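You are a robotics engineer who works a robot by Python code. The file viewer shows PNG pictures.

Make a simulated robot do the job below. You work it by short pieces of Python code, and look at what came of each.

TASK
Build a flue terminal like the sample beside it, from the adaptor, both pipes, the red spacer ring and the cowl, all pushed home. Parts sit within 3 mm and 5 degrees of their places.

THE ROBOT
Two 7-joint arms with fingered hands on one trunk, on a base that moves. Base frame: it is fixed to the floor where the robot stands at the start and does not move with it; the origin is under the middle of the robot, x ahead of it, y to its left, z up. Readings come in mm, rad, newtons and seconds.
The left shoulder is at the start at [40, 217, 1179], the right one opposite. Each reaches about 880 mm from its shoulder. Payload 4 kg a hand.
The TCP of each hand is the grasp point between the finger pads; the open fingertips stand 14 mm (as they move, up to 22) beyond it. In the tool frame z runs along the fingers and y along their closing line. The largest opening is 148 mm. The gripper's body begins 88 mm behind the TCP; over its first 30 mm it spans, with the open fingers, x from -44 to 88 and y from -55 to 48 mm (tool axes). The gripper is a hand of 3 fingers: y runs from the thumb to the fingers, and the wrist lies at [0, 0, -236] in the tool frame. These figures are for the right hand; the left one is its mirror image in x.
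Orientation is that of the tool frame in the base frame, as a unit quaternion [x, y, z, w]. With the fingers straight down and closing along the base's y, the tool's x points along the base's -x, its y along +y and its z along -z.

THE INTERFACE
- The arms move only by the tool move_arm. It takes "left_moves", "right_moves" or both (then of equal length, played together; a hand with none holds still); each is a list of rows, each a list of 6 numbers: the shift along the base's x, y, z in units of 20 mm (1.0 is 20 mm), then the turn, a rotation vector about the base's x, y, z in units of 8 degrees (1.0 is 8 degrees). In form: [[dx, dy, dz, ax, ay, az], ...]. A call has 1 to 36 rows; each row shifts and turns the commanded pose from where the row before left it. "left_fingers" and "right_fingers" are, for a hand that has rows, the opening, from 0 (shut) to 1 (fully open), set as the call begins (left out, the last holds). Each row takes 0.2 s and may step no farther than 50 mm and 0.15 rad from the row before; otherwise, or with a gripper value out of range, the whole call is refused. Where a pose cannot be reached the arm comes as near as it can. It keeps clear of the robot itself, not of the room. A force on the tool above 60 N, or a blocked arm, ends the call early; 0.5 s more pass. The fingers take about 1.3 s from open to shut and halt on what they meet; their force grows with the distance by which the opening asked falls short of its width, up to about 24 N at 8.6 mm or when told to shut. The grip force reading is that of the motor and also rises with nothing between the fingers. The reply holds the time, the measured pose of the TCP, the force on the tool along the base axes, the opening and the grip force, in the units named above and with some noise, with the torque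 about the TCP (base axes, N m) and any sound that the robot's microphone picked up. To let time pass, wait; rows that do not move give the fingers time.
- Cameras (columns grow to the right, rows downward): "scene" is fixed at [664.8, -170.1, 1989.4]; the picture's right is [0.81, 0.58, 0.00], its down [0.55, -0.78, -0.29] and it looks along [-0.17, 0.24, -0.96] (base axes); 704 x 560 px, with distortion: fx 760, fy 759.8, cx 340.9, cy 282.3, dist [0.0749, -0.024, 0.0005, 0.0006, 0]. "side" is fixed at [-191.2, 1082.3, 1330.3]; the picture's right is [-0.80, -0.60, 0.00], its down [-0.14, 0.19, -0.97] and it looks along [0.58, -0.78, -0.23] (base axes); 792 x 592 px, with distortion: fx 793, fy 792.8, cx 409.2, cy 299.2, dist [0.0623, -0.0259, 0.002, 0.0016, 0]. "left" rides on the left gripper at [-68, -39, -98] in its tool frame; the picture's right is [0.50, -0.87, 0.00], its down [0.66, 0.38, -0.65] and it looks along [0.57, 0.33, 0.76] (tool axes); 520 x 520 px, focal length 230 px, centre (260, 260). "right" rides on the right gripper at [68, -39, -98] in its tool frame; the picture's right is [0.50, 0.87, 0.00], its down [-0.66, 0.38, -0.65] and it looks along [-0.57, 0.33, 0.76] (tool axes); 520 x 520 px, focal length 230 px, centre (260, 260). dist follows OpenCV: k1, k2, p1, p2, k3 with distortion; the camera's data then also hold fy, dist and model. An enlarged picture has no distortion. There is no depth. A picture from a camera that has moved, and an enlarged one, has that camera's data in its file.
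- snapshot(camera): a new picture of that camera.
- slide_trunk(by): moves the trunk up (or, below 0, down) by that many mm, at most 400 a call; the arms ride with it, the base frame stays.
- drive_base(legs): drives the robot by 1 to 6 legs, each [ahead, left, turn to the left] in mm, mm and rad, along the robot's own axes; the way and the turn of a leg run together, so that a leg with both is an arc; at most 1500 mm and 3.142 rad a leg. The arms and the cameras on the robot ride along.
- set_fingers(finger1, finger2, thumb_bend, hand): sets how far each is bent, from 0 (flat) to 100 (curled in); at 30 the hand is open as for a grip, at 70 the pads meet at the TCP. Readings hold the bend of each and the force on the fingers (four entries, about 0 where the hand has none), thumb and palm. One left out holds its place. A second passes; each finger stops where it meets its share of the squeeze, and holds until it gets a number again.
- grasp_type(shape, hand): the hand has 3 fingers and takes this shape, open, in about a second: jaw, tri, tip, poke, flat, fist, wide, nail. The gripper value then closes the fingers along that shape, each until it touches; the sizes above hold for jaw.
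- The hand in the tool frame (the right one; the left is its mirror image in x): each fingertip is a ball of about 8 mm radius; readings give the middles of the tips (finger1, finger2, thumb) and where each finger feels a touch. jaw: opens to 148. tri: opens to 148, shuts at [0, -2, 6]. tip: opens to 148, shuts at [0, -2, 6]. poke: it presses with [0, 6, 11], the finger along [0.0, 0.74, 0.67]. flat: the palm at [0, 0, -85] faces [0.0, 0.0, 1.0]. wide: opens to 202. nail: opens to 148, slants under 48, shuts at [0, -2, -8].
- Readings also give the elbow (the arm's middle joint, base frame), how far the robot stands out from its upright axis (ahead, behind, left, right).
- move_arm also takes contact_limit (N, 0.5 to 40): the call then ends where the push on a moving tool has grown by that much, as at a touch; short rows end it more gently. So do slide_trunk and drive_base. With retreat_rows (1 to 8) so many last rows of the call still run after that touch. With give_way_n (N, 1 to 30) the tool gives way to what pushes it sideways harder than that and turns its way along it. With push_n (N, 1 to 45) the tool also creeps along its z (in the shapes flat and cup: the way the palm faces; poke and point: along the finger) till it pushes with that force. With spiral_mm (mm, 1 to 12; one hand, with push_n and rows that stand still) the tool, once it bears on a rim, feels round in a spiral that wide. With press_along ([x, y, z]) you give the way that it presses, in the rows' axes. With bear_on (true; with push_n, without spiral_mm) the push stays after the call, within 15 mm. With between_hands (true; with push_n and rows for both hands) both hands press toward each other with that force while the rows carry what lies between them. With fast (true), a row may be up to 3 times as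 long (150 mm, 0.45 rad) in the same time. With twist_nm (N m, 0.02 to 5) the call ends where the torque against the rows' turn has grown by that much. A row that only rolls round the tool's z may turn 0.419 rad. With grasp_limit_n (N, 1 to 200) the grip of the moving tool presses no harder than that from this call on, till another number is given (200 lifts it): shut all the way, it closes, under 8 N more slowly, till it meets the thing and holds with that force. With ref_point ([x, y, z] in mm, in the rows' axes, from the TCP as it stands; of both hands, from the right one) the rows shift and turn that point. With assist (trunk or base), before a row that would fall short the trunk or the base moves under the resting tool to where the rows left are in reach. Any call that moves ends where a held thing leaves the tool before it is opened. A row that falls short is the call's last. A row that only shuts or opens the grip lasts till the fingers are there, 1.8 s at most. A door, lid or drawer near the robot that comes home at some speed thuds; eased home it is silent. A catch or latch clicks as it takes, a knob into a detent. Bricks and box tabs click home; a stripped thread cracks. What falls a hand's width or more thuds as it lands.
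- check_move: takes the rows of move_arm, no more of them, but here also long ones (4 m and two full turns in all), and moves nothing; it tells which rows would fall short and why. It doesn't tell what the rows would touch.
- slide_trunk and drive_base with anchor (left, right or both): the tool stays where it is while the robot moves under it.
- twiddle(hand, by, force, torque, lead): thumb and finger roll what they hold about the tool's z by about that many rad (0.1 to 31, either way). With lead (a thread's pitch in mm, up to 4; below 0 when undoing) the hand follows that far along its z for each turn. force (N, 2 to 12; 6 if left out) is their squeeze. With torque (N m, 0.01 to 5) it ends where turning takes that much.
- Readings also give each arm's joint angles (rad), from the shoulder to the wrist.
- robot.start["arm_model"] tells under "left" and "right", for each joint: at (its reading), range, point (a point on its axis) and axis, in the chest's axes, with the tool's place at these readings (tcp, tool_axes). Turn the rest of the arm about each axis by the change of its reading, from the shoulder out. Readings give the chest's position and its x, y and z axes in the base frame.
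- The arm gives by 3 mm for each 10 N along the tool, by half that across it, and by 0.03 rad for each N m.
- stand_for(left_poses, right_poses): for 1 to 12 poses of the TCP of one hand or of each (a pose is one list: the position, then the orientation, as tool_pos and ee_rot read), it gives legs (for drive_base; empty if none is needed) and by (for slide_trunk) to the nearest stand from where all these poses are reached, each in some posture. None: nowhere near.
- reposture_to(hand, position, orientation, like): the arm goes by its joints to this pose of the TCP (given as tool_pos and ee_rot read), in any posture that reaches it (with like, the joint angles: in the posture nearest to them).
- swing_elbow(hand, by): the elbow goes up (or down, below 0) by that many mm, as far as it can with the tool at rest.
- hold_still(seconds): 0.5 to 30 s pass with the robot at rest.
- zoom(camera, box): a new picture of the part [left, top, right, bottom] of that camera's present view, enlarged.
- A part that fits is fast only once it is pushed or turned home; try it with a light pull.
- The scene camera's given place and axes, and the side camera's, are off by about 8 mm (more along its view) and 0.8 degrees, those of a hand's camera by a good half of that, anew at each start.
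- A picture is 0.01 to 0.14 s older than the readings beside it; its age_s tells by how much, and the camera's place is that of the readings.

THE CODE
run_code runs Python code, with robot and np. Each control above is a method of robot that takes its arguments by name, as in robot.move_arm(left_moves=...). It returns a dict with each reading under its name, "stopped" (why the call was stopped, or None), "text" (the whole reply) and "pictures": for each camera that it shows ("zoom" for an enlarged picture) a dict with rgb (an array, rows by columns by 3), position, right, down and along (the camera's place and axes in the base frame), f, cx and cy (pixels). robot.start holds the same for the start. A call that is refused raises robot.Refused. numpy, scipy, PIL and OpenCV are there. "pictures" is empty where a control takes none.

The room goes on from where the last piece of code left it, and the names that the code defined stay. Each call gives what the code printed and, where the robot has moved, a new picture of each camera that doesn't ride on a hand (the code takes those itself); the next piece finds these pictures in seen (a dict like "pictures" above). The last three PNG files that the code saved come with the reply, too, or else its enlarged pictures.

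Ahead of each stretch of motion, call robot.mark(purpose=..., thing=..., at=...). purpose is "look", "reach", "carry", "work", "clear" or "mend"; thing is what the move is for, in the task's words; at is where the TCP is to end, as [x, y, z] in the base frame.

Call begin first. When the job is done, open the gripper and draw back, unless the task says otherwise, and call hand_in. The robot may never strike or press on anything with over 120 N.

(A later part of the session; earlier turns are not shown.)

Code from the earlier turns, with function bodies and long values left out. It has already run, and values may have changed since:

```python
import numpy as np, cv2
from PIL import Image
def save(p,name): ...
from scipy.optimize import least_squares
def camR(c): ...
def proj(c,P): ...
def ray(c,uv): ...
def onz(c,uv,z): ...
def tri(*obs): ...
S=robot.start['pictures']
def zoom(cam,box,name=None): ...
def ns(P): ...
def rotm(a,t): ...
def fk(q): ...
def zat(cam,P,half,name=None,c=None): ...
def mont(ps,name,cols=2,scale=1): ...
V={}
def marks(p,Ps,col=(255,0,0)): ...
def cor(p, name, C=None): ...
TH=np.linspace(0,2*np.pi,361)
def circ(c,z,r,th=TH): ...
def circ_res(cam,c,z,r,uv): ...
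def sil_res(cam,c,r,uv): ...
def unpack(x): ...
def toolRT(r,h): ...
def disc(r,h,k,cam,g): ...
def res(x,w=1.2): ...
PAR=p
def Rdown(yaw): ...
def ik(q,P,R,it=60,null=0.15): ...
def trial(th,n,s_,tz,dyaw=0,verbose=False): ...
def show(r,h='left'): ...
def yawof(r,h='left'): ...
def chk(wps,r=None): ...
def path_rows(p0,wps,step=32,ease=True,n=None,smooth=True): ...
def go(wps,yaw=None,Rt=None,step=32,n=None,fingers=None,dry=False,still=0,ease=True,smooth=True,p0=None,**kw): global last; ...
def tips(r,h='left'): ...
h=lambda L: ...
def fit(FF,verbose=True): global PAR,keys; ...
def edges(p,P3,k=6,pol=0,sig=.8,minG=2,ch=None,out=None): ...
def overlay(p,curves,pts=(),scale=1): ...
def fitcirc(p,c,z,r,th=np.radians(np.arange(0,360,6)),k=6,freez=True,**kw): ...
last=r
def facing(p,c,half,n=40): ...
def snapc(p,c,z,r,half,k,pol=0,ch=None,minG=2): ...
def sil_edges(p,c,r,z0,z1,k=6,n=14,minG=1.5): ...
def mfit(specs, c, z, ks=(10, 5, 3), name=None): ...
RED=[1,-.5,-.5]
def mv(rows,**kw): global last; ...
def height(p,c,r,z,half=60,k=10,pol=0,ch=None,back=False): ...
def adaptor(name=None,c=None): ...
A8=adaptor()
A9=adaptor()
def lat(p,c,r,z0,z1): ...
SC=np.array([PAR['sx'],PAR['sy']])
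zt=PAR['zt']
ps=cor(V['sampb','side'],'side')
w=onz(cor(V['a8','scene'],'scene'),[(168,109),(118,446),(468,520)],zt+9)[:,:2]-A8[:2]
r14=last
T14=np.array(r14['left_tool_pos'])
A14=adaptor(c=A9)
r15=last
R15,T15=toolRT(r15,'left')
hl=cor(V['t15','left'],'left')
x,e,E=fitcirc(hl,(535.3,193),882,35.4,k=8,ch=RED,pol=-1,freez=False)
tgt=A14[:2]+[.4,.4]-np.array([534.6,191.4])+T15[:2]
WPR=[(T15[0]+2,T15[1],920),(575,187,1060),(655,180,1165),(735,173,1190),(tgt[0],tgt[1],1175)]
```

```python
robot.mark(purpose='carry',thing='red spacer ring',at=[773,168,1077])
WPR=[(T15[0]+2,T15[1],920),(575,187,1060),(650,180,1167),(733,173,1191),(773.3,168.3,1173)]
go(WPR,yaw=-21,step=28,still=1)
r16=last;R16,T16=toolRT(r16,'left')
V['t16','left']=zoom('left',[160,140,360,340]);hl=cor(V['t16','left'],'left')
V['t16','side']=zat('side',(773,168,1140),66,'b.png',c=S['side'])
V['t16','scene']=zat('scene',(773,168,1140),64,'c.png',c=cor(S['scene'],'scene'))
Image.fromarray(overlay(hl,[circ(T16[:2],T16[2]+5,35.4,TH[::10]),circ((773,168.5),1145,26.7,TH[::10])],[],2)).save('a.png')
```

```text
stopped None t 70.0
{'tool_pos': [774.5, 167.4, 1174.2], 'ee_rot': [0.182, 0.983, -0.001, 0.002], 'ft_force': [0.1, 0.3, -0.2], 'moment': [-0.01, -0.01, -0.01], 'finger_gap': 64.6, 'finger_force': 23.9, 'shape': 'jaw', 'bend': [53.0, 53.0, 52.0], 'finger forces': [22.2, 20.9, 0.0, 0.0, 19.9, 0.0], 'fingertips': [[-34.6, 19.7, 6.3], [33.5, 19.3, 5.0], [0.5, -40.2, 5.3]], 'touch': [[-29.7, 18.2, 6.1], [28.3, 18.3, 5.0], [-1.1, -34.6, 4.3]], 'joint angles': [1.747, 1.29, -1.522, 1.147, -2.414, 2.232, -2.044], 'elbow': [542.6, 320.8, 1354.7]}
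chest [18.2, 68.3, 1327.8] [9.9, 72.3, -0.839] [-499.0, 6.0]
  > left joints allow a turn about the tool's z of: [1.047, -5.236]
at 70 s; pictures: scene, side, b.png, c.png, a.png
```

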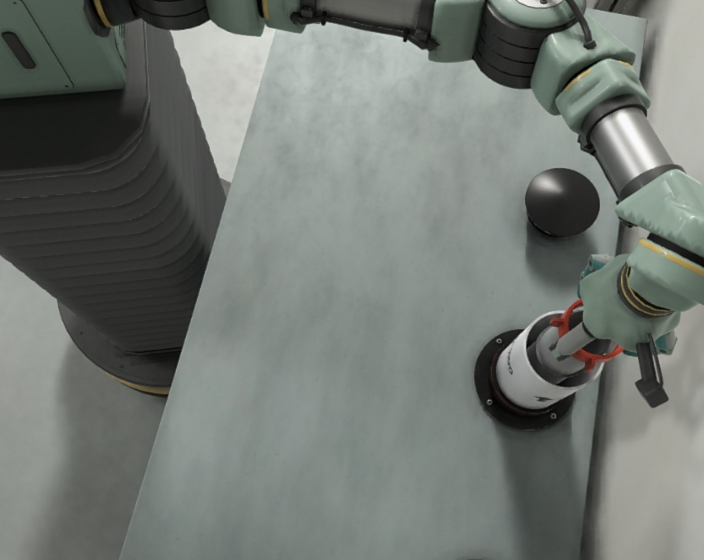

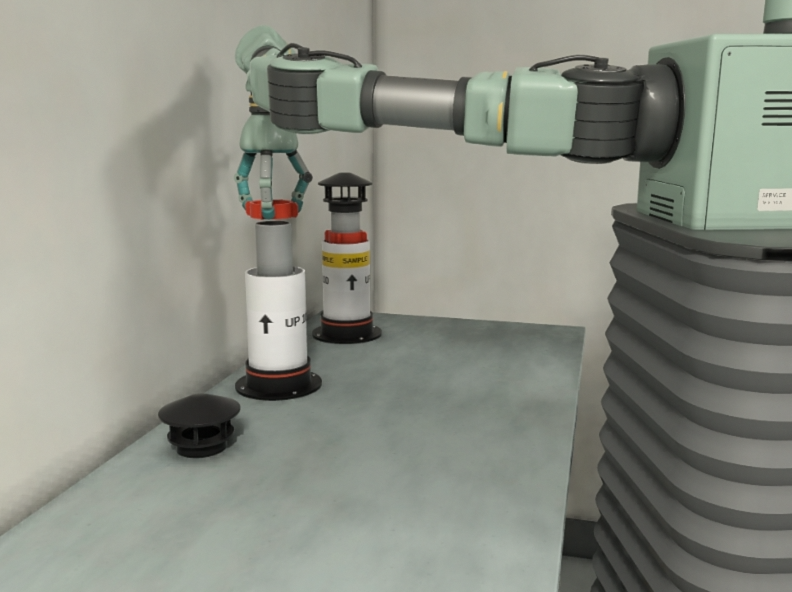

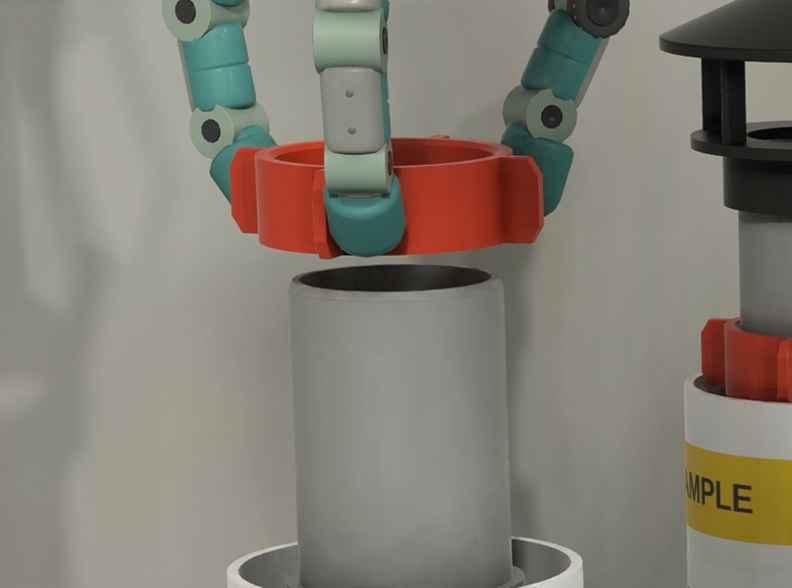

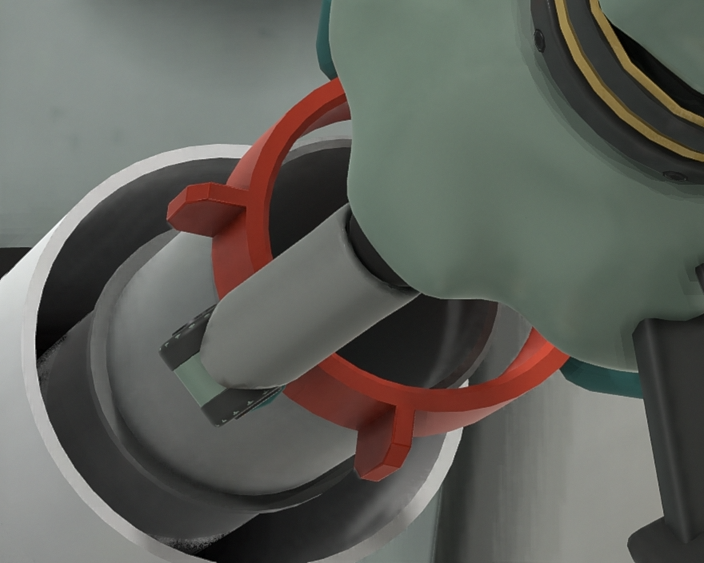

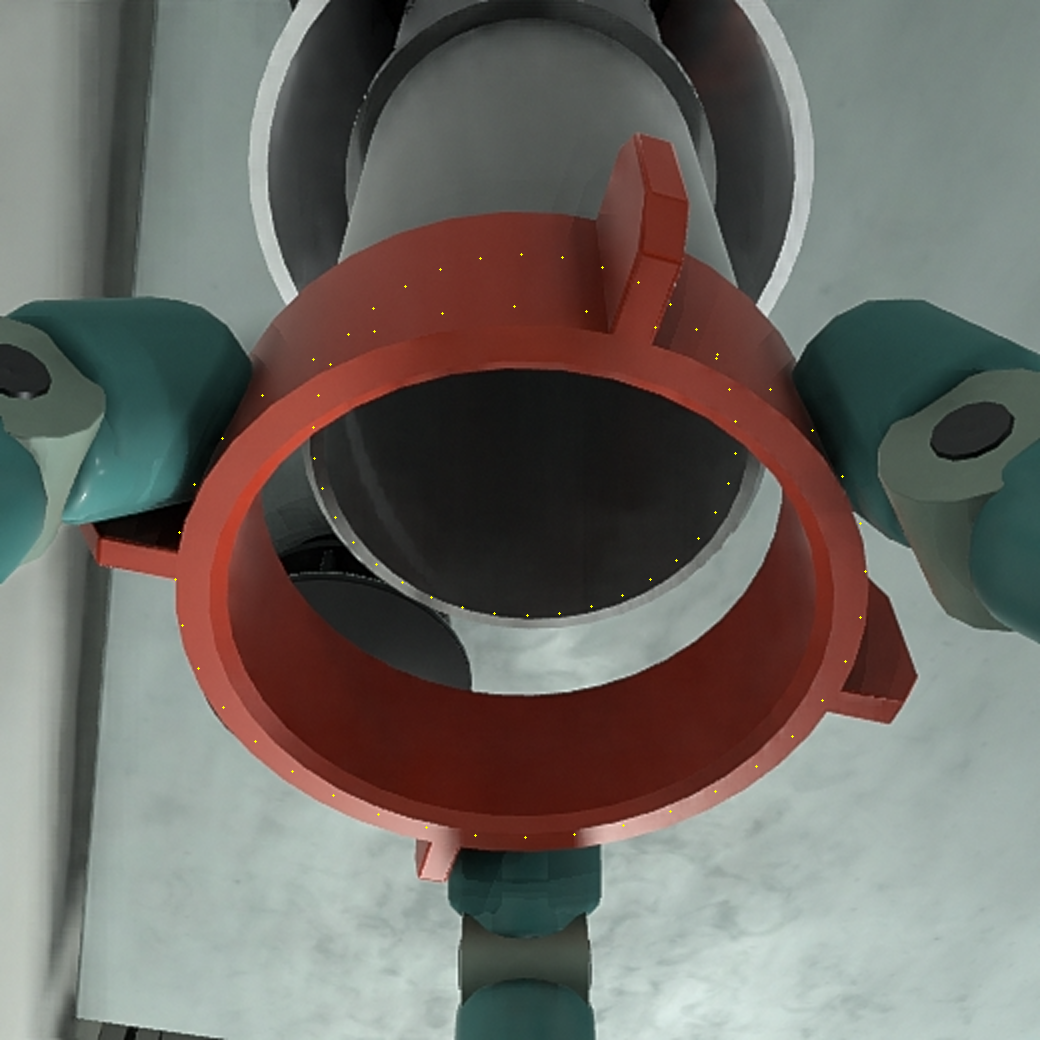

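```python
def ptsfit(obs,x0,freez=True):
    # obs: (picture, dz, r, points)
    z0=x0[2]
    f=lambda x:np.concatenate([sil_res(p,x[:2],r,np.array(E,float)) if dz is None else circ_res(p,x[:2],x[2]+dz,r,np.array(E,float)) for p,dz,r,E in obs]+[[(x[2]-z0)*(.001 if freez else 100)]])
    s=least_squares(f,np.array(x0,float),loss='soft_l1');print(s.x,np.median(np.abs(s.fun)));return s.x
h2=lambda L:[(a/2-.25,b/2-.25) for a,b in L]
rx,e,E=fitcirc(hl,T16[:2]+[-.5,2],T16[2]+5.5,35.4,k=8,ch=RED,pol=-1);print('ring top (hand)',rx,e,len(E))
rx2=ptsfit([(hl,0,35.4,h2([(176,597),(867,590),(520,325),(522,850)]))],rx)
rb=ptsfit([(hl,0,35.4,h2([(510,212),(400,233),(300,300),(750,302)]))],rx2-[0,0,23.8],False)
px,e,E2=fitcirc(hl,(772.5,168.5),1145,26.7,th=facing(hl,(772.5,168.5),95,50)+np.pi,k=6,pol=1);print('pipe top (hand)',px,e,len(E2))
px2,e,E2=fitcirc(hl,(772.5,168.5),1145.3,26.7,th=facing(hl,(772.5,168.5),95,50)+np.pi,k=6,pol=1,freez=False);print('pipe top (hand)',px2,e,len(E2))
ox,e,E3=fitcirc(hl,(772.5,168.5),1063.3,46.8,th=TH[::4],k=6,pol=1,freez=False);print('outer top (hand)',ox,e,len(E3))
sd,sc=cor(V['t16','side'],'side'),cor(V['t16','scene'],'scene')
print('pipe lat',lat(sd,np.array([773,168.5]),30,1100,1138))
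Es=edges(sc,circ(T16[:2]+[0,1],T16[2]+5,35.4,TH[::4]),8,pol=-1,ch=RED,out=T16+[0,0,5],minG=4)
Es2=edges(sc,circ((773,168.5),1144.7,26.7,TH[::4]),6,pol=1,out=np.array([773,168.5,1144.7]),minG=3)
rs=ptsfit([(sc,0,35.4,[(247,206),(258,160),(296,107),(335,82),(440,411),(500,400),(560,361),(330,370)]),(sd,None,35.4,[(255,165),(258,230)]),(sd,0,35.4,[(400,138),(430,165)])],T16+[0,0,5])
Image.fromarray(overlay(hl,[],[E,E2,E3],2)).save('a.png');Image.fromarray(overlay(sc,[circ(rs[:2],rs[2],35.4,TH[::8]),circ((773,168.5),1144.7,26.7,TH[::8])],[],1)).save('b.png')
```

```text
ring top (hand) [ 773.81  168.11 1180.54] 0.22649210556724597 55
[ 773.66  168.23 1180.31] 0.12077125285182673
[ 773.64  168.16 1156.51] 0.66320500053698
pipe top (hand) [ 771.85  167.61 1145.64] 0.038840218923031564 47
pipe top (hand) [ 771.65  167.84 1145.3 ] 0.059202059441818625 47
outer top (hand) [ 771.62  168.09 1063.3 ] 0.30746834091696723 36
pipe lat (array([-0.24, -0.16]), array([0.69, 0.73]))
[ 774.66  169.3  1179.88] 1.103913827372343
at 70 s; pictures: a.png, b.png
```

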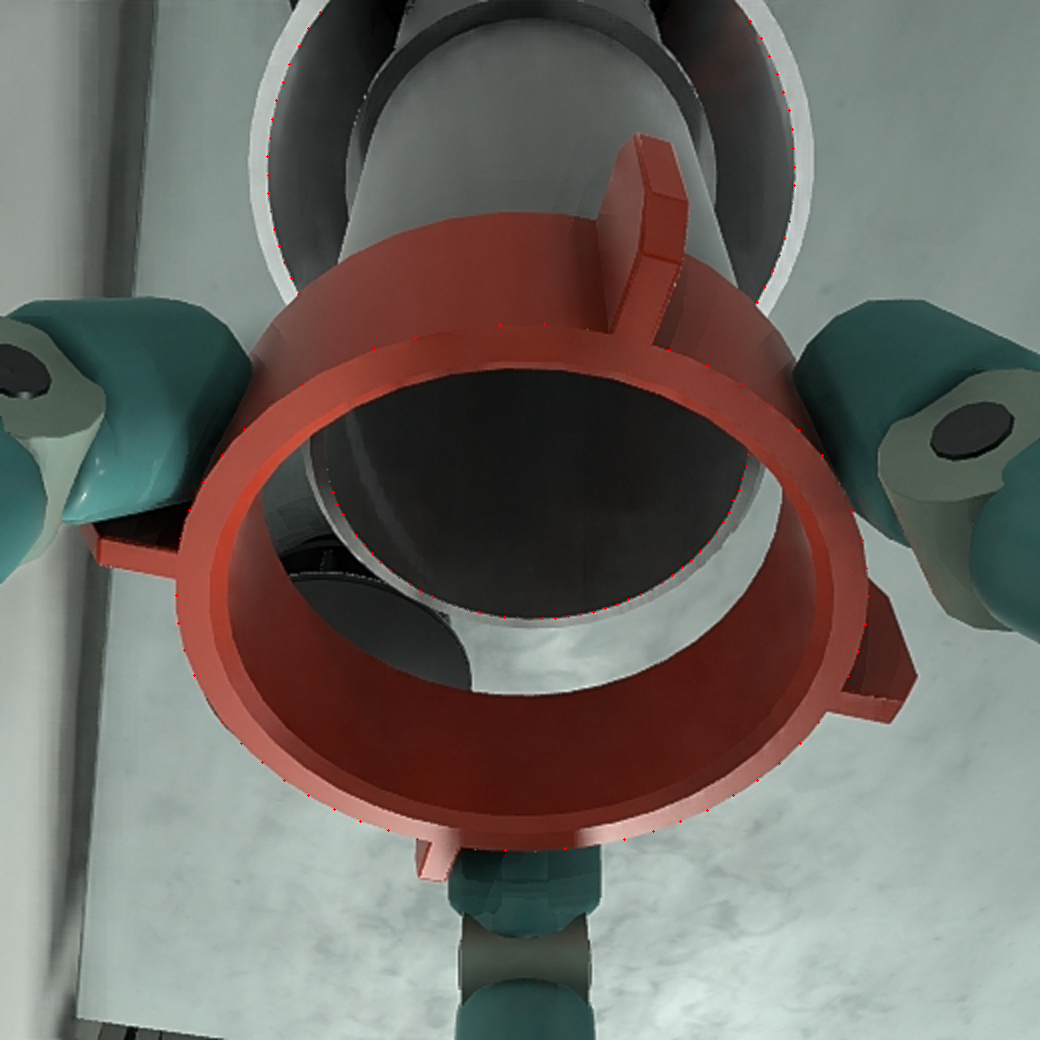

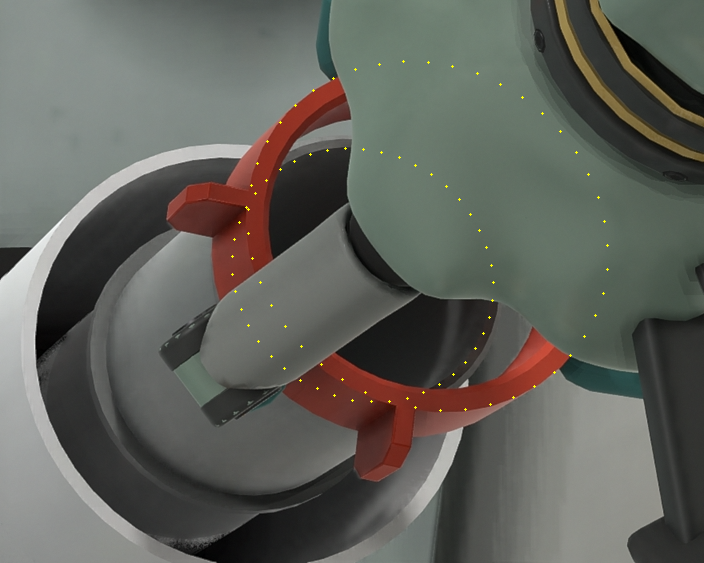

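```python
mv([[-1.1,-.4,-2],[-.8,-.2,-3],[0,0,-3],[0,0,-3],[0,0,-4]]+[[0,0,-5]]*15+[[0,0,-4],[0,0,-3]],contact_limit=8)
V['t17','side']=zat('side',(773,168,1090),66,'a.png',c=S['side'])
```

```text
stopped None t 74.8
{'tool_pos': [772.1, 165.8, 1077.6], 'ee_rot': [0.182, 0.983, -0.002, 0.002], 'ft_force': [0.0, 0.7, 0.1], 'moment': [0.03, 0.0, 0.03], 'finger_gap': 64.5, 'finger_force': 23.8, 'shape': 'jaw', 'bend': [53.0, 53.0, 52.0], 'finger forces': [23.9, 21.6, 0.0, 0.0, 19.8, 0.0], 'fingertips': [[-34.6, 19.7, 6.3], [34.1, 20.3, 4.8], [0.2, -38.8, 5.6]], 'touch': [[-31.4, 18.1, 6.1], [29.1, 19.1, 5.1], [-1.3, -34.3, 5.5]], 'joint angles': [1.452, 1.316, -1.45, 1.199, -2.21, 1.894, -1.827], 'elbow': [540.2, 327.8, 1318.6]}
chest [18.0, 68.6, 1327.8] [9.9, 72.4, -0.839] [-499.0, 6.0]
  > left joints allow a turn about the tool's z of: [1.222, -5.061]
at 75 s; pictures: scene, side, a.png
```

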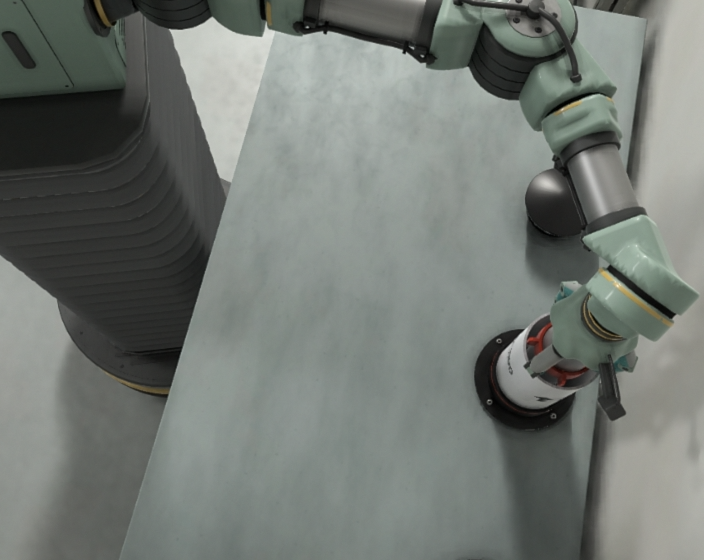

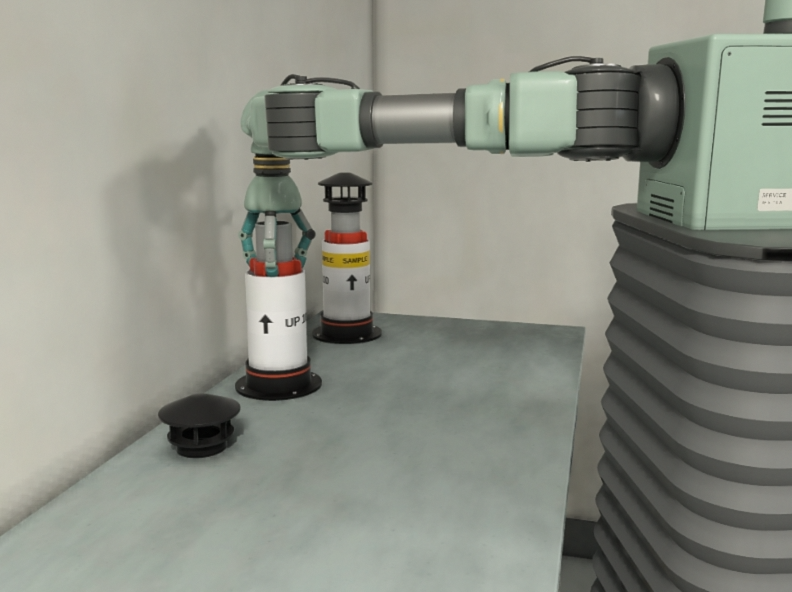

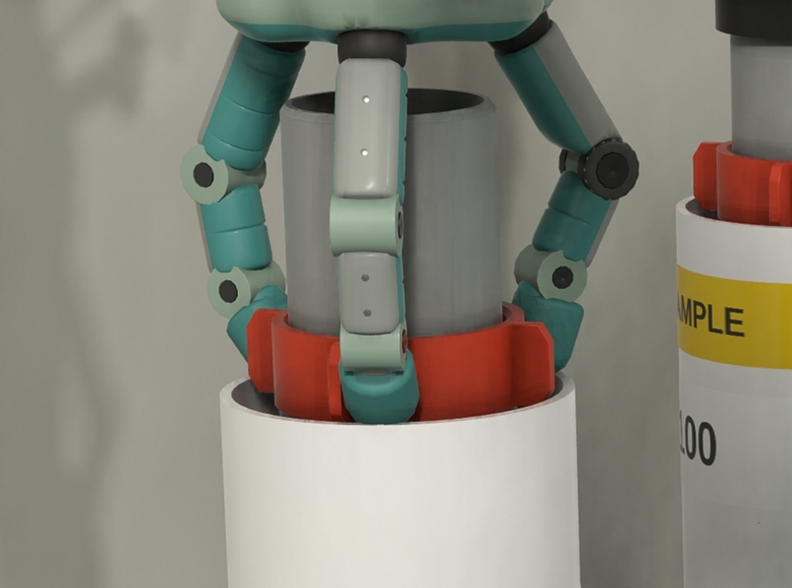

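```python
robot.mark(purpose='work',thing='red spacer ring',at=[772.1,165.8,1076])
mv([[0,0,0]]*6,push_n=25)
def ringh(name=None,c=None):
    c=A14 if c is None else c
    p=cor(zat('side',(773,168,1090),66,c=S['side']),'side');o=height(p,c[:2],35.4,c[2]+224,half=45,k=6,ch=RED,pol=1);print('ring top',o[:3],o[0]-c[2])
    if name: Image.fromarray(overlay(p,[circ(c[:2],c[2]+224.3,35.4,TH[::10])],[o[3]])).save(name)
ringh('a.png')
```

```text
stopped None t 76.1
{'tool_pos': [771.3, 165.6, 1074.6], 'ee_rot': [0.18, 0.984, 0.0, 0.007], 'ft_force': [1.0, 3.8, 23.7], 'mean force': [1.02, 2.32, 16.35], 'moment': [0.09, 0.0, 0.04], 'finger_gap': 64.9, 'finger_force': 23.9, 'shape': 'jaw', 'bend': [53.0, 54.0, 52.0], 'finger forces': [25.6, 24.7, 0.1, 0.1, 22.0, 0.1], 'fingertips': [[-34.4, 21.5, 4.2], [32.8, 20.0, 4.6], [0.2, -38.8, 5.6]], 'touch': [[-31.2, 18.3, 4.6], [28.5, 19.1, 5.1], [-1.0, -33.9, 4.6]], 'joint angles': [1.436, 1.312, -1.443, 1.189, -2.201, 1.871, -1.817], 'elbow': [537.7, 329.1, 1315.5]}
chest [12.7, 69.6, 1327.8] [9.9, 72.4, -0.839] [-499.0, 6.0]
  > left joints allow a turn about the tool's z of: [1.222, -5.061]
ring top (np.float64(1083.2302309088664), 28, np.float64(0.5785726192773708)) 225.61027218549464
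at 76 s; pictures: scene, side, a.png
```

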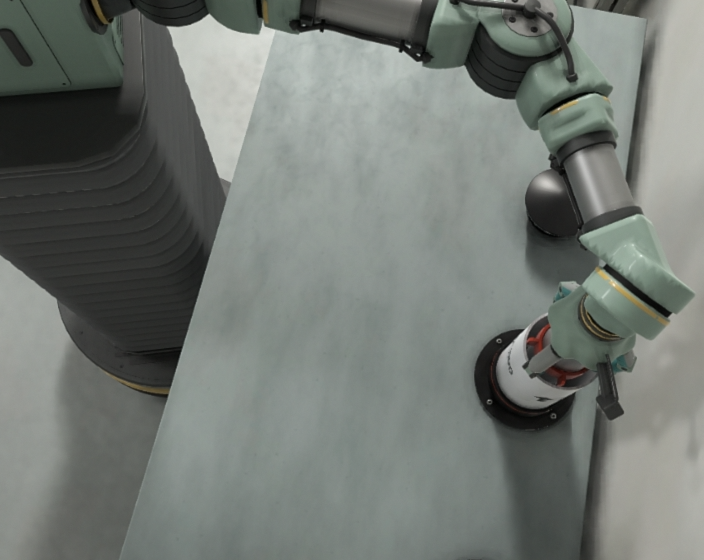

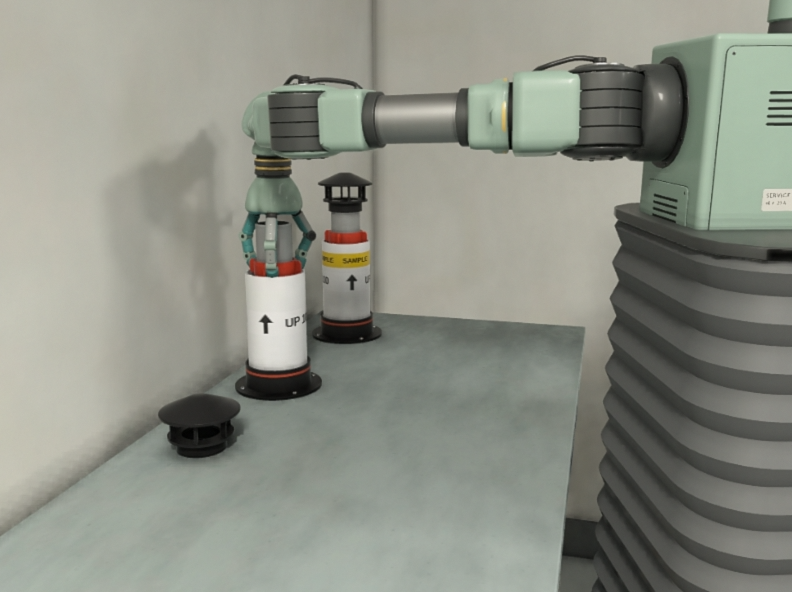

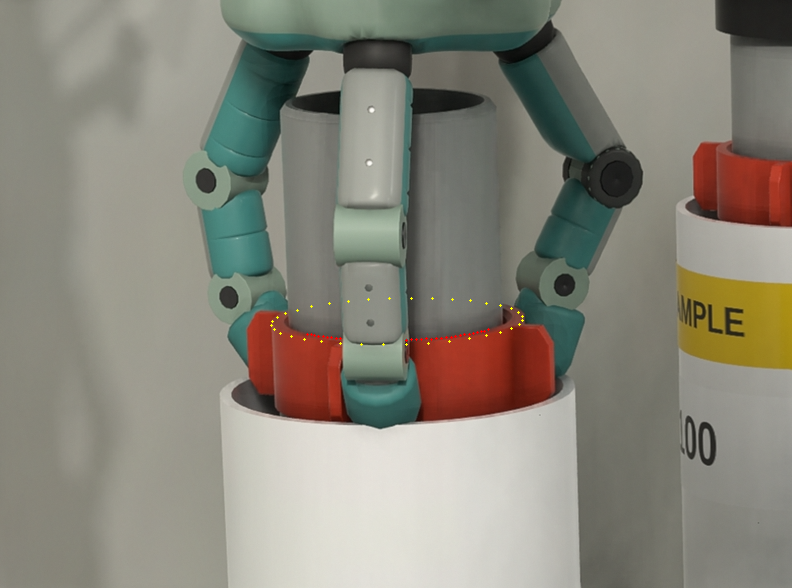

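```python
def bright(p,g=1.0): return (255*(p['rgb']/255.)**g).astype(np.uint8)
def hts(c,name,zb):
    p=cor(zat('side',np.r_[c,zb+215],40,c=cor(S['side'],'side')),'side');out=[]
    a=np.arctan2(p['position'][1]-c[1],p['position'][0]-c[0]);Es=[]
    for nm,r,z,th,ch,pol in [('ring in-edge',31.5,224,np.radians(np.linspace(10,45,30)),RED,1),('outer rim in-edge',46.8,205,np.radians(np.linspace(10,45,30)),RED,-1)]:
        zz=zb+z
        for k in (12,5):
            E=edges(p,circ(c,zz,r,a+th),k,pol=pol,ch=ch,out=np.r_[c,zz],sig=1.2)
            s=least_squares(lambda x:circ_res(p,np.array(c),x[0],r,E),[zz],loss='cauchy',f_scale=.7);zz=s.x[0]
        print(nm,round(zz-zb,2),len(E),np.median(np.abs(s.fun)));out.append(zz);Es.append(E)
    print('diff',out[0]-out[1]);return overlay(p,[],Es)
A17=adaptor(c=A14)
mont([hts(A17[:2],'a',857.6),hts(SC,'b',857.6)],'a.png')
```

```text
[772.55 168.09 857.63] [(40, -0.11, 0.51), (40, 0.88, 0.88), (21, 0.14, 1.06)]
ring in-edge 224.87 30 0.24328508246676472
outer rim in-edge 204.79 30 0.2500254366058238
diff 20.076607943790123
ring in-edge 225.05 30 0.24998992837054052
outer rim in-edge 204.91 30 0.27163631284119444
diff 20.1387509411054
at 76 s; pictures: a.png
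```

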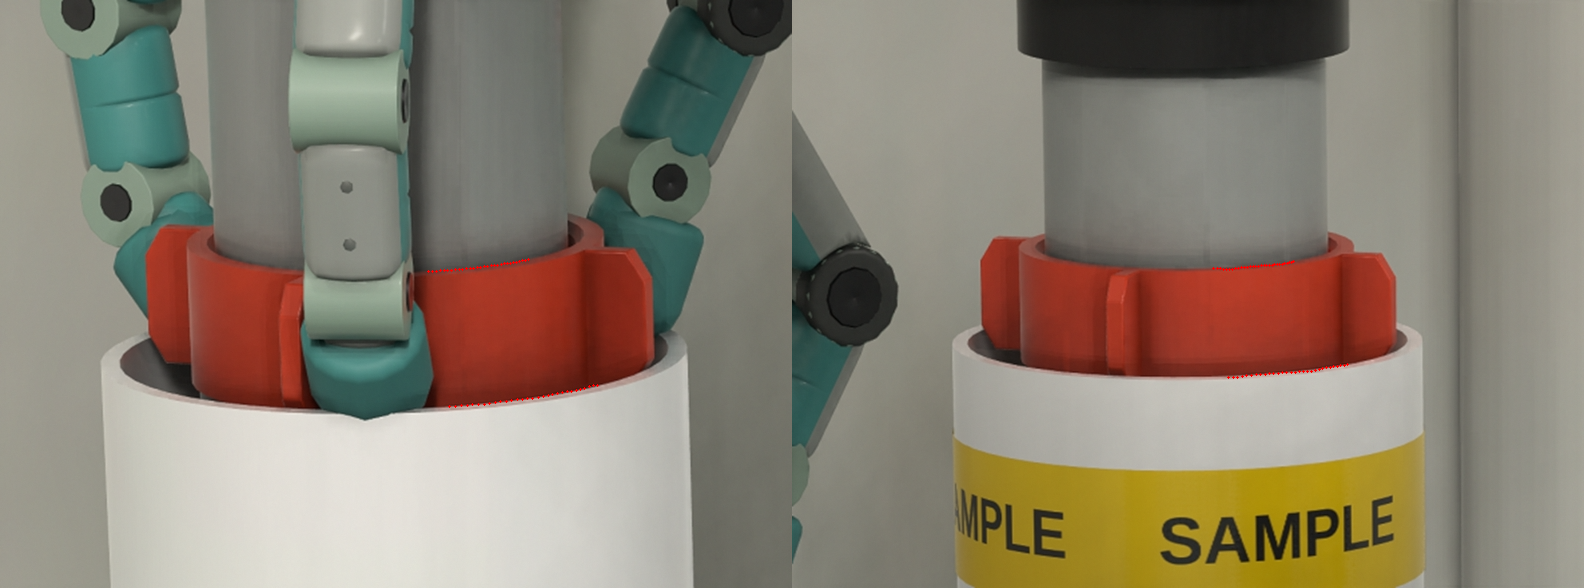

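```python
mv([[0,0,0]]*6,push_n=36)
mont([hts(A17[:2],'a',857.6)],'a.png',1)
```

```text
stopped None t 77.5
{'tool_pos': [770.8, 165.7, 1073.7], 'ee_rot': [0.178, 0.984, -0.002, 0.008], 'ft_force': [1.6, 4.3, 35.0], 'mean force': [1.14, 5.1, 31.66], 'moment': [0.06, -0.04, 0.02], 'finger_gap': 65.5, 'finger_force': 24.7, 'shape': 'jaw', 'bend': [53.0, 54.0, 52.0], 'finger forces': [26.5, 25.6, 0.2, 0.0, 22.4, 0.0], 'fingertips': [[-34.4, 21.5, 4.2], [33.3, 20.6, 4.1], [-0.9, -38.2, 4.1]], 'touch': [[-31.3, 19.1, 4.7], [29.3, 19.2, 4.4], [-0.2, -32.5, 4.7]], 'joint angles': [1.428, 1.311, -1.44, 1.183, -2.194, 1.859, -1.812], 'elbow': [539.3, 326.1, 1315.5]}
chest [11.8, 69.2, 1327.5] [9.9, 72.4, -0.839] [-499.0, 6.0]
  > left joints allow a turn about the tool's z of: [1.222, -5.061]
ring in-edge 224.86 30 0.20965452986491664
outer rim in-edge 204.79 30 0.2501023571579861
diff 20.06857596152736
at 78 s; pictures: scene, side, a.png
```

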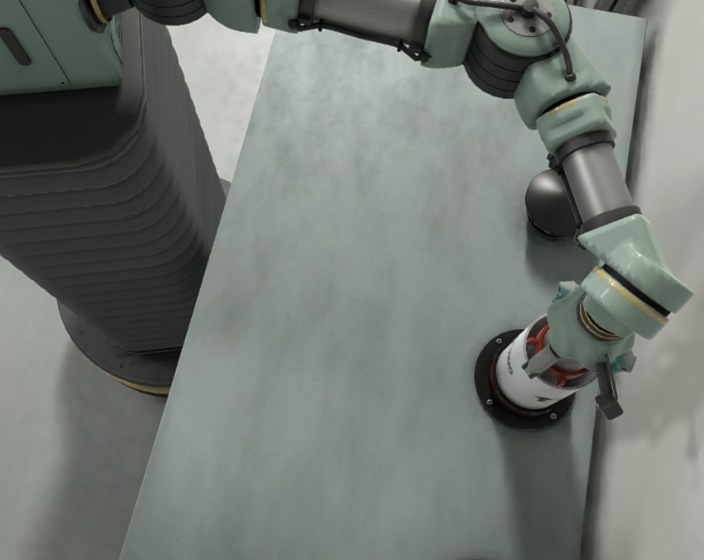

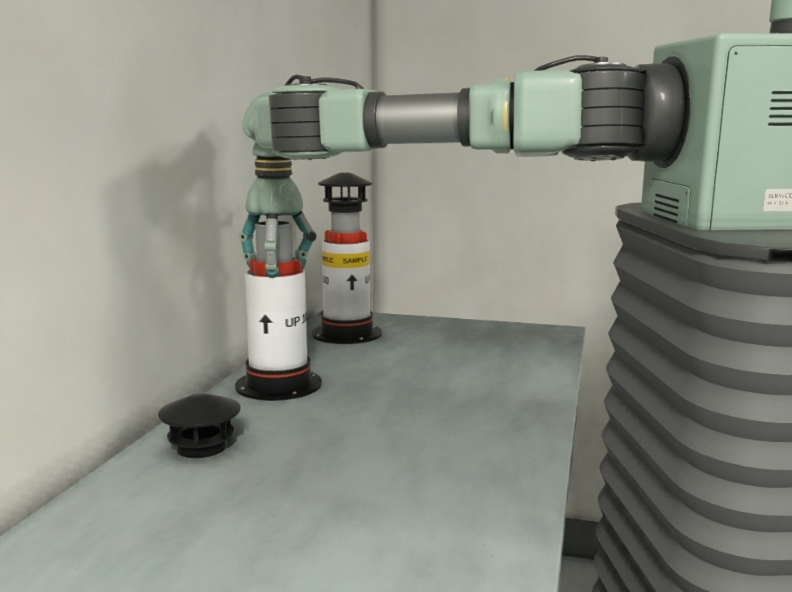

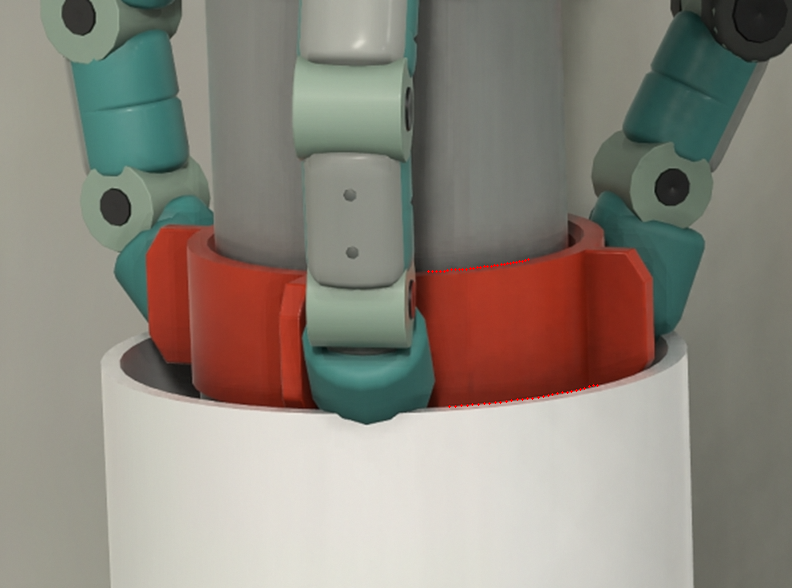

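```python
mv([[0,0,4]]*5+[[0,0,2],[0,0,1]]+[[0,0,0]]*3)
mont([hts(A17[:2],'a',857.6)],'a.png',1)
```

```text
stopped None t 79.6
{'tool_pos': [771.1, 166.7, 1077.9], 'ee_rot': [0.183, 0.983, -0.003, 0.002], 'ft_force': [-0.4, 1.3, -0.8], 'mean force': [-0.15, 0.86, -0.14], 'moment': [-0.02, 0.0, 0.0], 'finger_gap': 65.5, 'finger_force': 23.8, 'shape': 'jaw', 'bend': [53.0, 54.0, 52.0], 'finger forces': [22.1, 21.1, 0.1, 0.0, 21.7, 0.0], 'fingertips': [[-34.4, 21.5, 4.2], [33.2, 20.2, 4.6], [-0.3, -39.7, 4.5]], 'touch': [[-31.1, 17.9, 4.8], [29.1, 18.4, 4.8], [-1.0, -34.8, 4.4]], 'joint angles': [1.452, 1.316, -1.445, 1.196, -2.208, 1.899, -1.833], 'elbow': [541.1, 331.2, 1318.1]}
chest [17.0, 70.4, 1328.2] [9.9, 72.3, -0.839] [-499.0, 6.0]
  > left joints allow a turn about the tool's z of: [1.222, -5.061]
Traceback (most recent call last):
  File "code10", line 51, in circ_res
    f=g(uv);gx=g(uv+[.5,0])-g(uv-[.5,0]);gy=g(uv+[0,.5])-g(uv-[0,.5])
  File "code10", line 50, in <lambda>
    g=lambda u:np.linalg.norm(onz(cam,u,z)[:,:2]-c,axis=1)-r
                              ~~~^^^^^^^^^
  File "code3", line 23, in onz
    d=ray(c,uv); t=(z-c['position'][2])/d[:,2]; return c['position']+d*t[:,None]
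  File "code3", line 20, in ray
    else: n=np.stack([(uv[:,0]-c['cx'])/c['f'],(uv[:,1]-c['cy'])/c['f']],1)
                       ~~^^^^^
IndexError: index 0 is out of bounds for axis 1 with size 0
at 80 s; pictures: scene, side, 167_zoom.png
```

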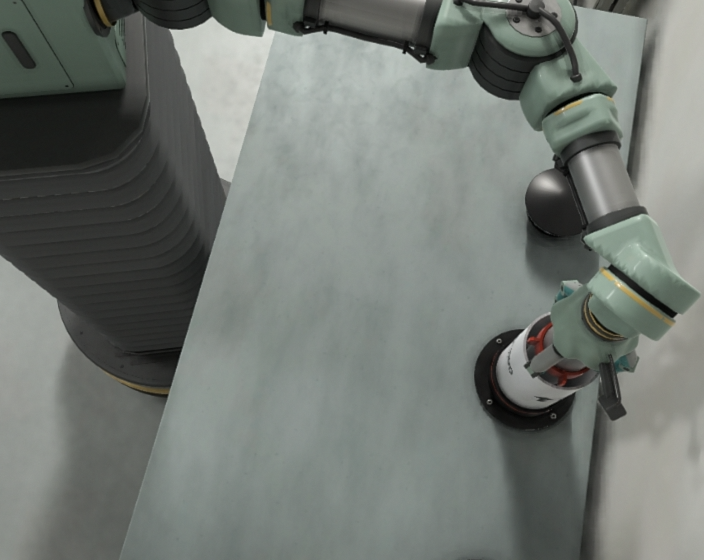

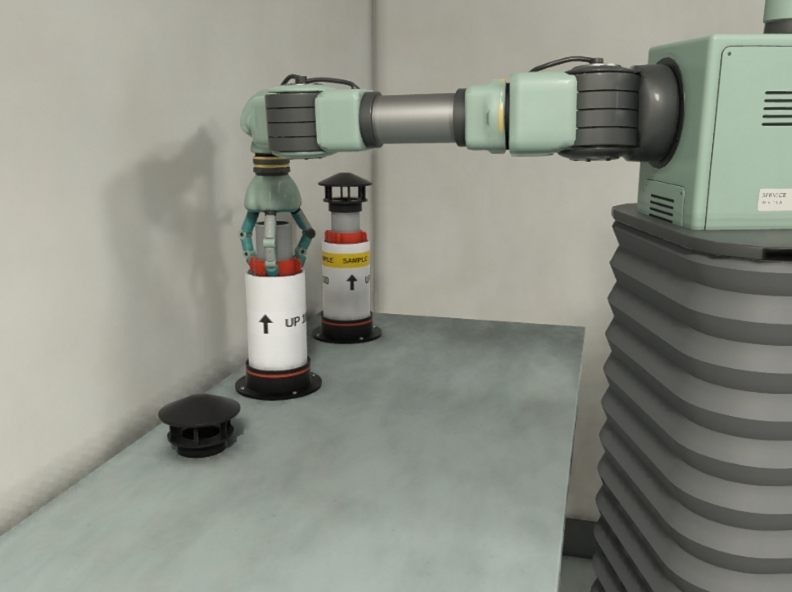

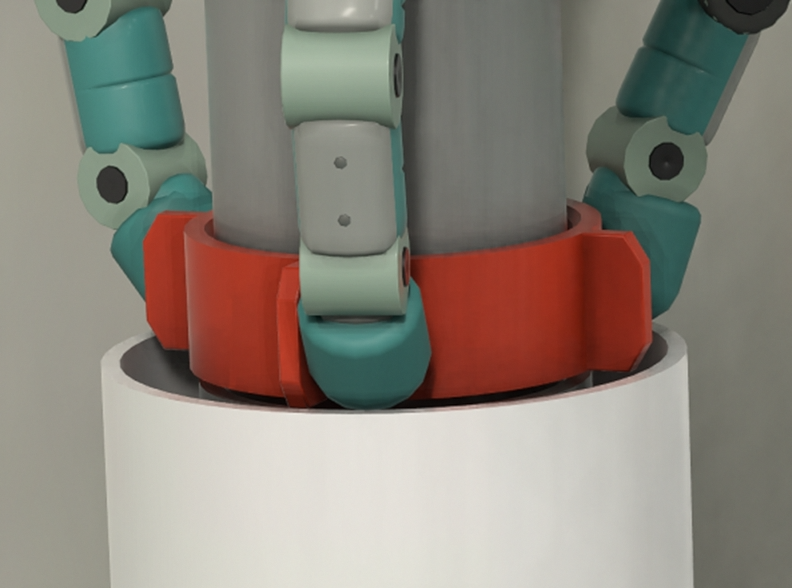

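```python
robot.mark(purpose='work',thing='red spacer ring',at=[771.5,166.4,1075])
mv([[0,0,4],[.2,-.1,6],[.2,-.1,5],[0,0,1]])
mv([[0,0,-3],[0,0,-5],[0,0,-5],[0,0,-4],[0,0,-2]],contact_limit=8)
mv([[0,0,0]]*9,push_n=40)
mont([hts(A17[:2],'a',857.6)],'a.png',1)
```

```text
stopped None t 80.7
{'tool_pos': [771.4, 166.8, 1094.8], 'ee_rot': [0.183, 0.983, -0.003, 0.002], 'ft_force': [-0.3, -0.2, 0.1], 'moment': [-0.02, 0.02, 0.0], 'finger_gap': 65.5, 'finger_force': 24.2, 'shape': 'jaw', 'bend': [53.0, 54.0, 52.0], 'finger forces': [22.2, 21.1, 0.1, 0.1, 21.8, 0.0], 'fingertips': [[-34.9, 19.1, 5.1], [33.2, 20.2, 4.6], [-0.3, -39.7, 4.5]], 'touch': [[-31.1, 18.2, 5.4], [28.5, 17.4, 5.4], [-0.6, -33.5, 5.3]], 'joint angles': [1.496, 1.318, -1.45, 1.197, -2.239, 1.955, -1.861], 'elbow': [540.0, 329.7, 1322.1]}
chest [17.0, 70.4, 1328.2] [9.9, 72.4, -0.839] [-499.0, 6.0]
  > left joints allow a turn about the tool's z of: [1.222, -5.061]
stopped None t 82.1
{'tool_pos': [772.6, 166.5, 1077.7], 'ee_rot': [0.183, 0.983, -0.002, 0.001], 'ft_force': [-0.2, 1.2, -0.1], 'moment': [-0.03, 0.06, -0.01], 'finger_gap': 65.4, 'finger_force': 24.1, 'shape': 'jaw', 'bend': [53.0, 54.0, 52.0], 'finger forces': [22.9, 21.0, 0.1, 0.0, 21.8, 0.0], 'fingertips': [[-34.9, 19.1, 5.1], [33.4, 20.0, 4.8], [-0.3, -39.7, 4.5]], 'touch': [[-30.8, 17.7, 4.9], [29.2, 18.2, 5.0], [-0.9, -33.9, 4.5]], 'joint angles': [1.445, 1.316, -1.443, 1.194, -2.206, 1.892, -1.833], 'elbow': [539.3, 327.8, 1314.8]}
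chest [16.8, 70.4, 1328.2] [9.9, 72.3, -0.839] [-499.0, 6.0]
  > left joints allow a turn about the tool's z of: [1.222, -5.061]
stopped None t 84.1
{'tool_pos': [771.1, 165.5, 1072.6], 'ee_rot': [0.182, 0.983, -0.003, 0.011], 'ft_force': [2.3, 6.3, 38.0], 'mean force': [1.26, 3.85, 27.36], 'moment': [0.15, -0.09, -0.03], 'finger_gap': 65.5, 'finger_force': 23.9, 'shape': 'jaw', 'bend': [53.0, 54.0, 52.0], 'finger forces': [26.8, 26.0, 0.0, 0.0, 21.9, 0.1], 'fingertips': [[-34.9, 20.0, 4.1], [32.9, 21.1, 4.5], [-0.6, -37.7, 3.5]], 'touch': [[-32.1, 18.8, 3.8], [28.9, 19.2, 4.2], [-1.4, -33.5, 4.0]], 'joint angles': [1.417, 1.309, -1.433, 1.182, -2.19, 1.848, -1.813], 'elbow': [539.7, 325.1, 1315.8]}
chest [10.1, 69.3, 1328.4] [9.9, 72.4, -0.839] [-499.0, 6.0]
  > left joints allow a turn about the tool's z of: [1.222, -5.061]
ring in-edge 224.95 30 0.0072914933923245145
outer rim in-edge 204.79 30 0.25546007742871446
diff 20.154649238927504
at 84 s; pictures: scene, side, a.png
```

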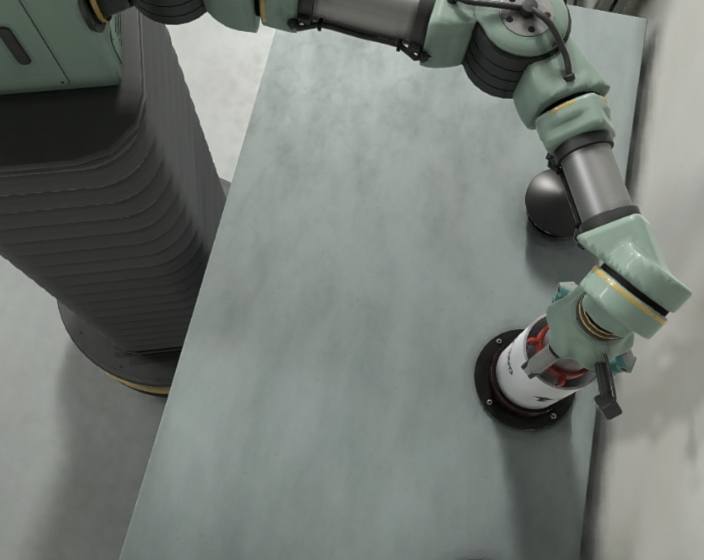

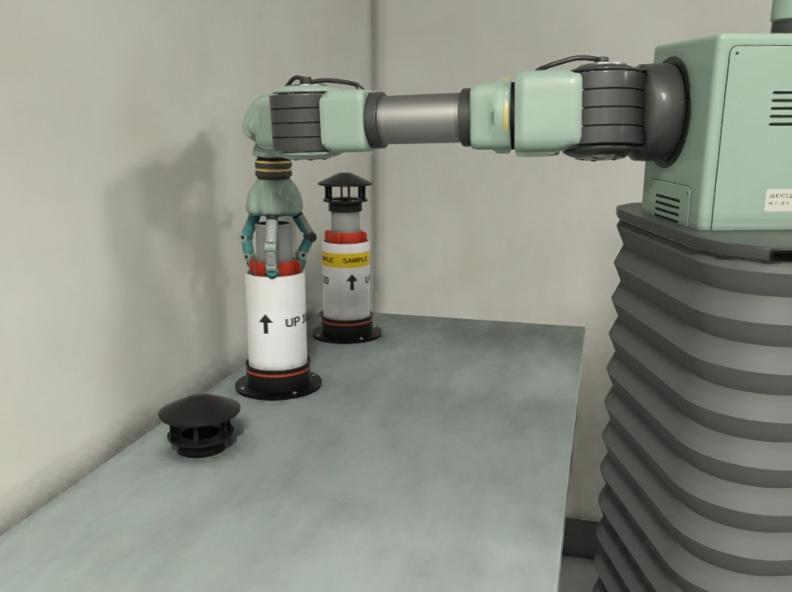

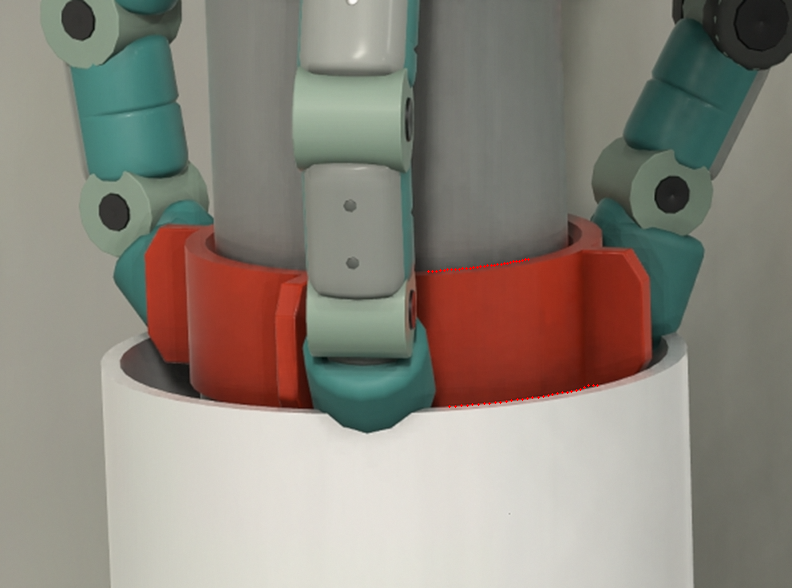

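```python
robot.mark(purpose='clear',thing='red spacer ring',at=[771,168,1175])
mv([[0,0,4]]*4+[[0,0,3],[0,0,1.3]])
mv([[0,0,0]]*2+[[0,0,6],[0,0,14],[0,0,22],[0,0,24],[0,0,22],[-1,3,14]],left_fingers=0.93)
mont([hts(A17[:2],'a',857.6)],'a.png',1)
WPC=[(755,205,1183),(715,305,1130),(676,403,1020),(669.7,418.9,962)]
go(WPC,yaw=-35,step=32,dry=True)
pc=cor(V['c13','side'],'side');w=onz(pc,[(324,436),(177,403),(499,391)],zt+23.6)[:,:2]-[669.7,418.9];print(np.degrees(np.arctan2(w[:,1],w[:,0])),np.linalg.norm(w,axis=1))
```

```text
stopped None t 85.7
{'tool_pos': [772.1, 165.1, 1073.2], 'ee_rot': [0.182, 0.983, 0.0, 0.003], 'ft_force': [-0.2, 2.1, 3.7], 'moment': [-0.02, -0.07, 0.01], 'finger_gap': 65.5, 'finger_force': 24.1, 'shape': 'jaw', 'bend': [53.0, 54.0, 52.0], 'finger forces': [22.5, 21.3, 0.1, 0.0, 21.3, 0.1], 'fingertips': [[-35.2, 21.1, 5.7], [33.8, 19.1, 5.4], [0.1, -38.9, 5.0]], 'touch': [[-29.9, 18.9, 4.2], [28.5, 18.8, 5.2], [-1.6, -34.2, 4.7]], 'joint angles': [1.435, 1.314, -1.44, 1.196, -2.206, 1.883, -1.82], 'elbow': [540.1, 326.2, 1315.3]}
chest [16.2, 69.5, 1327.2] [9.9, 72.3, -0.839] [-499.0, 6.0]
  > left joints allow a turn about the tool's z of: [1.222, -5.061]
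  > heard: pop
stopped None t 89.7
{'tool_pos': [771.7, 169.6, 1175.7], 'ee_rot': [0.181, 0.983, -0.001, 0.002], 'ft_force': [-0.2, 0.3, 0.6], 'moment': [0.02, -0.04, 0.0], 'finger_gap': 137.0, 'finger_force': 0.0, 'shape': 'jaw', 'bend': [33.0, 33.0, 33.0], 'finger forces': [0.0, 0.0, 0.0, 0.1, 0.0, 0.2], 'fingertips': [[-68.0, 38.6, 4.9], [66.0, 37.1, 5.9], [0.5, -76.9, 5.6]], 'joint angles': [1.744, 1.299, -1.508, 1.162, -2.426, 2.246, -2.044], 'elbow': [539.9, 324.5, 1355.8]}
chest [16.7, 69.3, 1327.3] [9.9, 72.3, -0.839] [-499.0, 7.0]
  > left joints allow a turn about the tool's z of: [1.047, -5.236]
  > heard: snap
ring in-edge 221.81 17 1.4330793296141888
outer rim in-edge 204.77 1 1.3266940162603006e-12
diff 17.037870506035006
[[ 771.7   169.6  1175.7 ]
 [ 767.76  177.69 1178.47]
 [ 758.52  197.16 1182.58]
 [ 746.23  225.67 1179.64]
 [ 735.49  252.43 1167.41]
 [ 725.83  277.28 1150.87]
 [ 716.5   301.21 1132.84]
 [ 707.09  324.84 1114.46]
 [ 698.12  347.37 1094.54]
 [ 689.76  368.38 1072.79]
 [ 682.3   387.12 1048.77]
 [ 676.33  402.17 1021.94]
 [ 672.27  412.39  992.57]
 [ 670.32  417.33  971.26]
 [ 669.7   418.9   962.  ]]
every row is in reach
left fingertips at the last pose, as now bent (base frame): [[746.0, 412.0, 955.0], [637.0, 488.0, 955.0], [625.0, 356.0, 956.0]]
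[ 132.1    71.57 -166.49] [43.03 43.08 41.95]
at 90 s; pictures: scene, side, a.png
```

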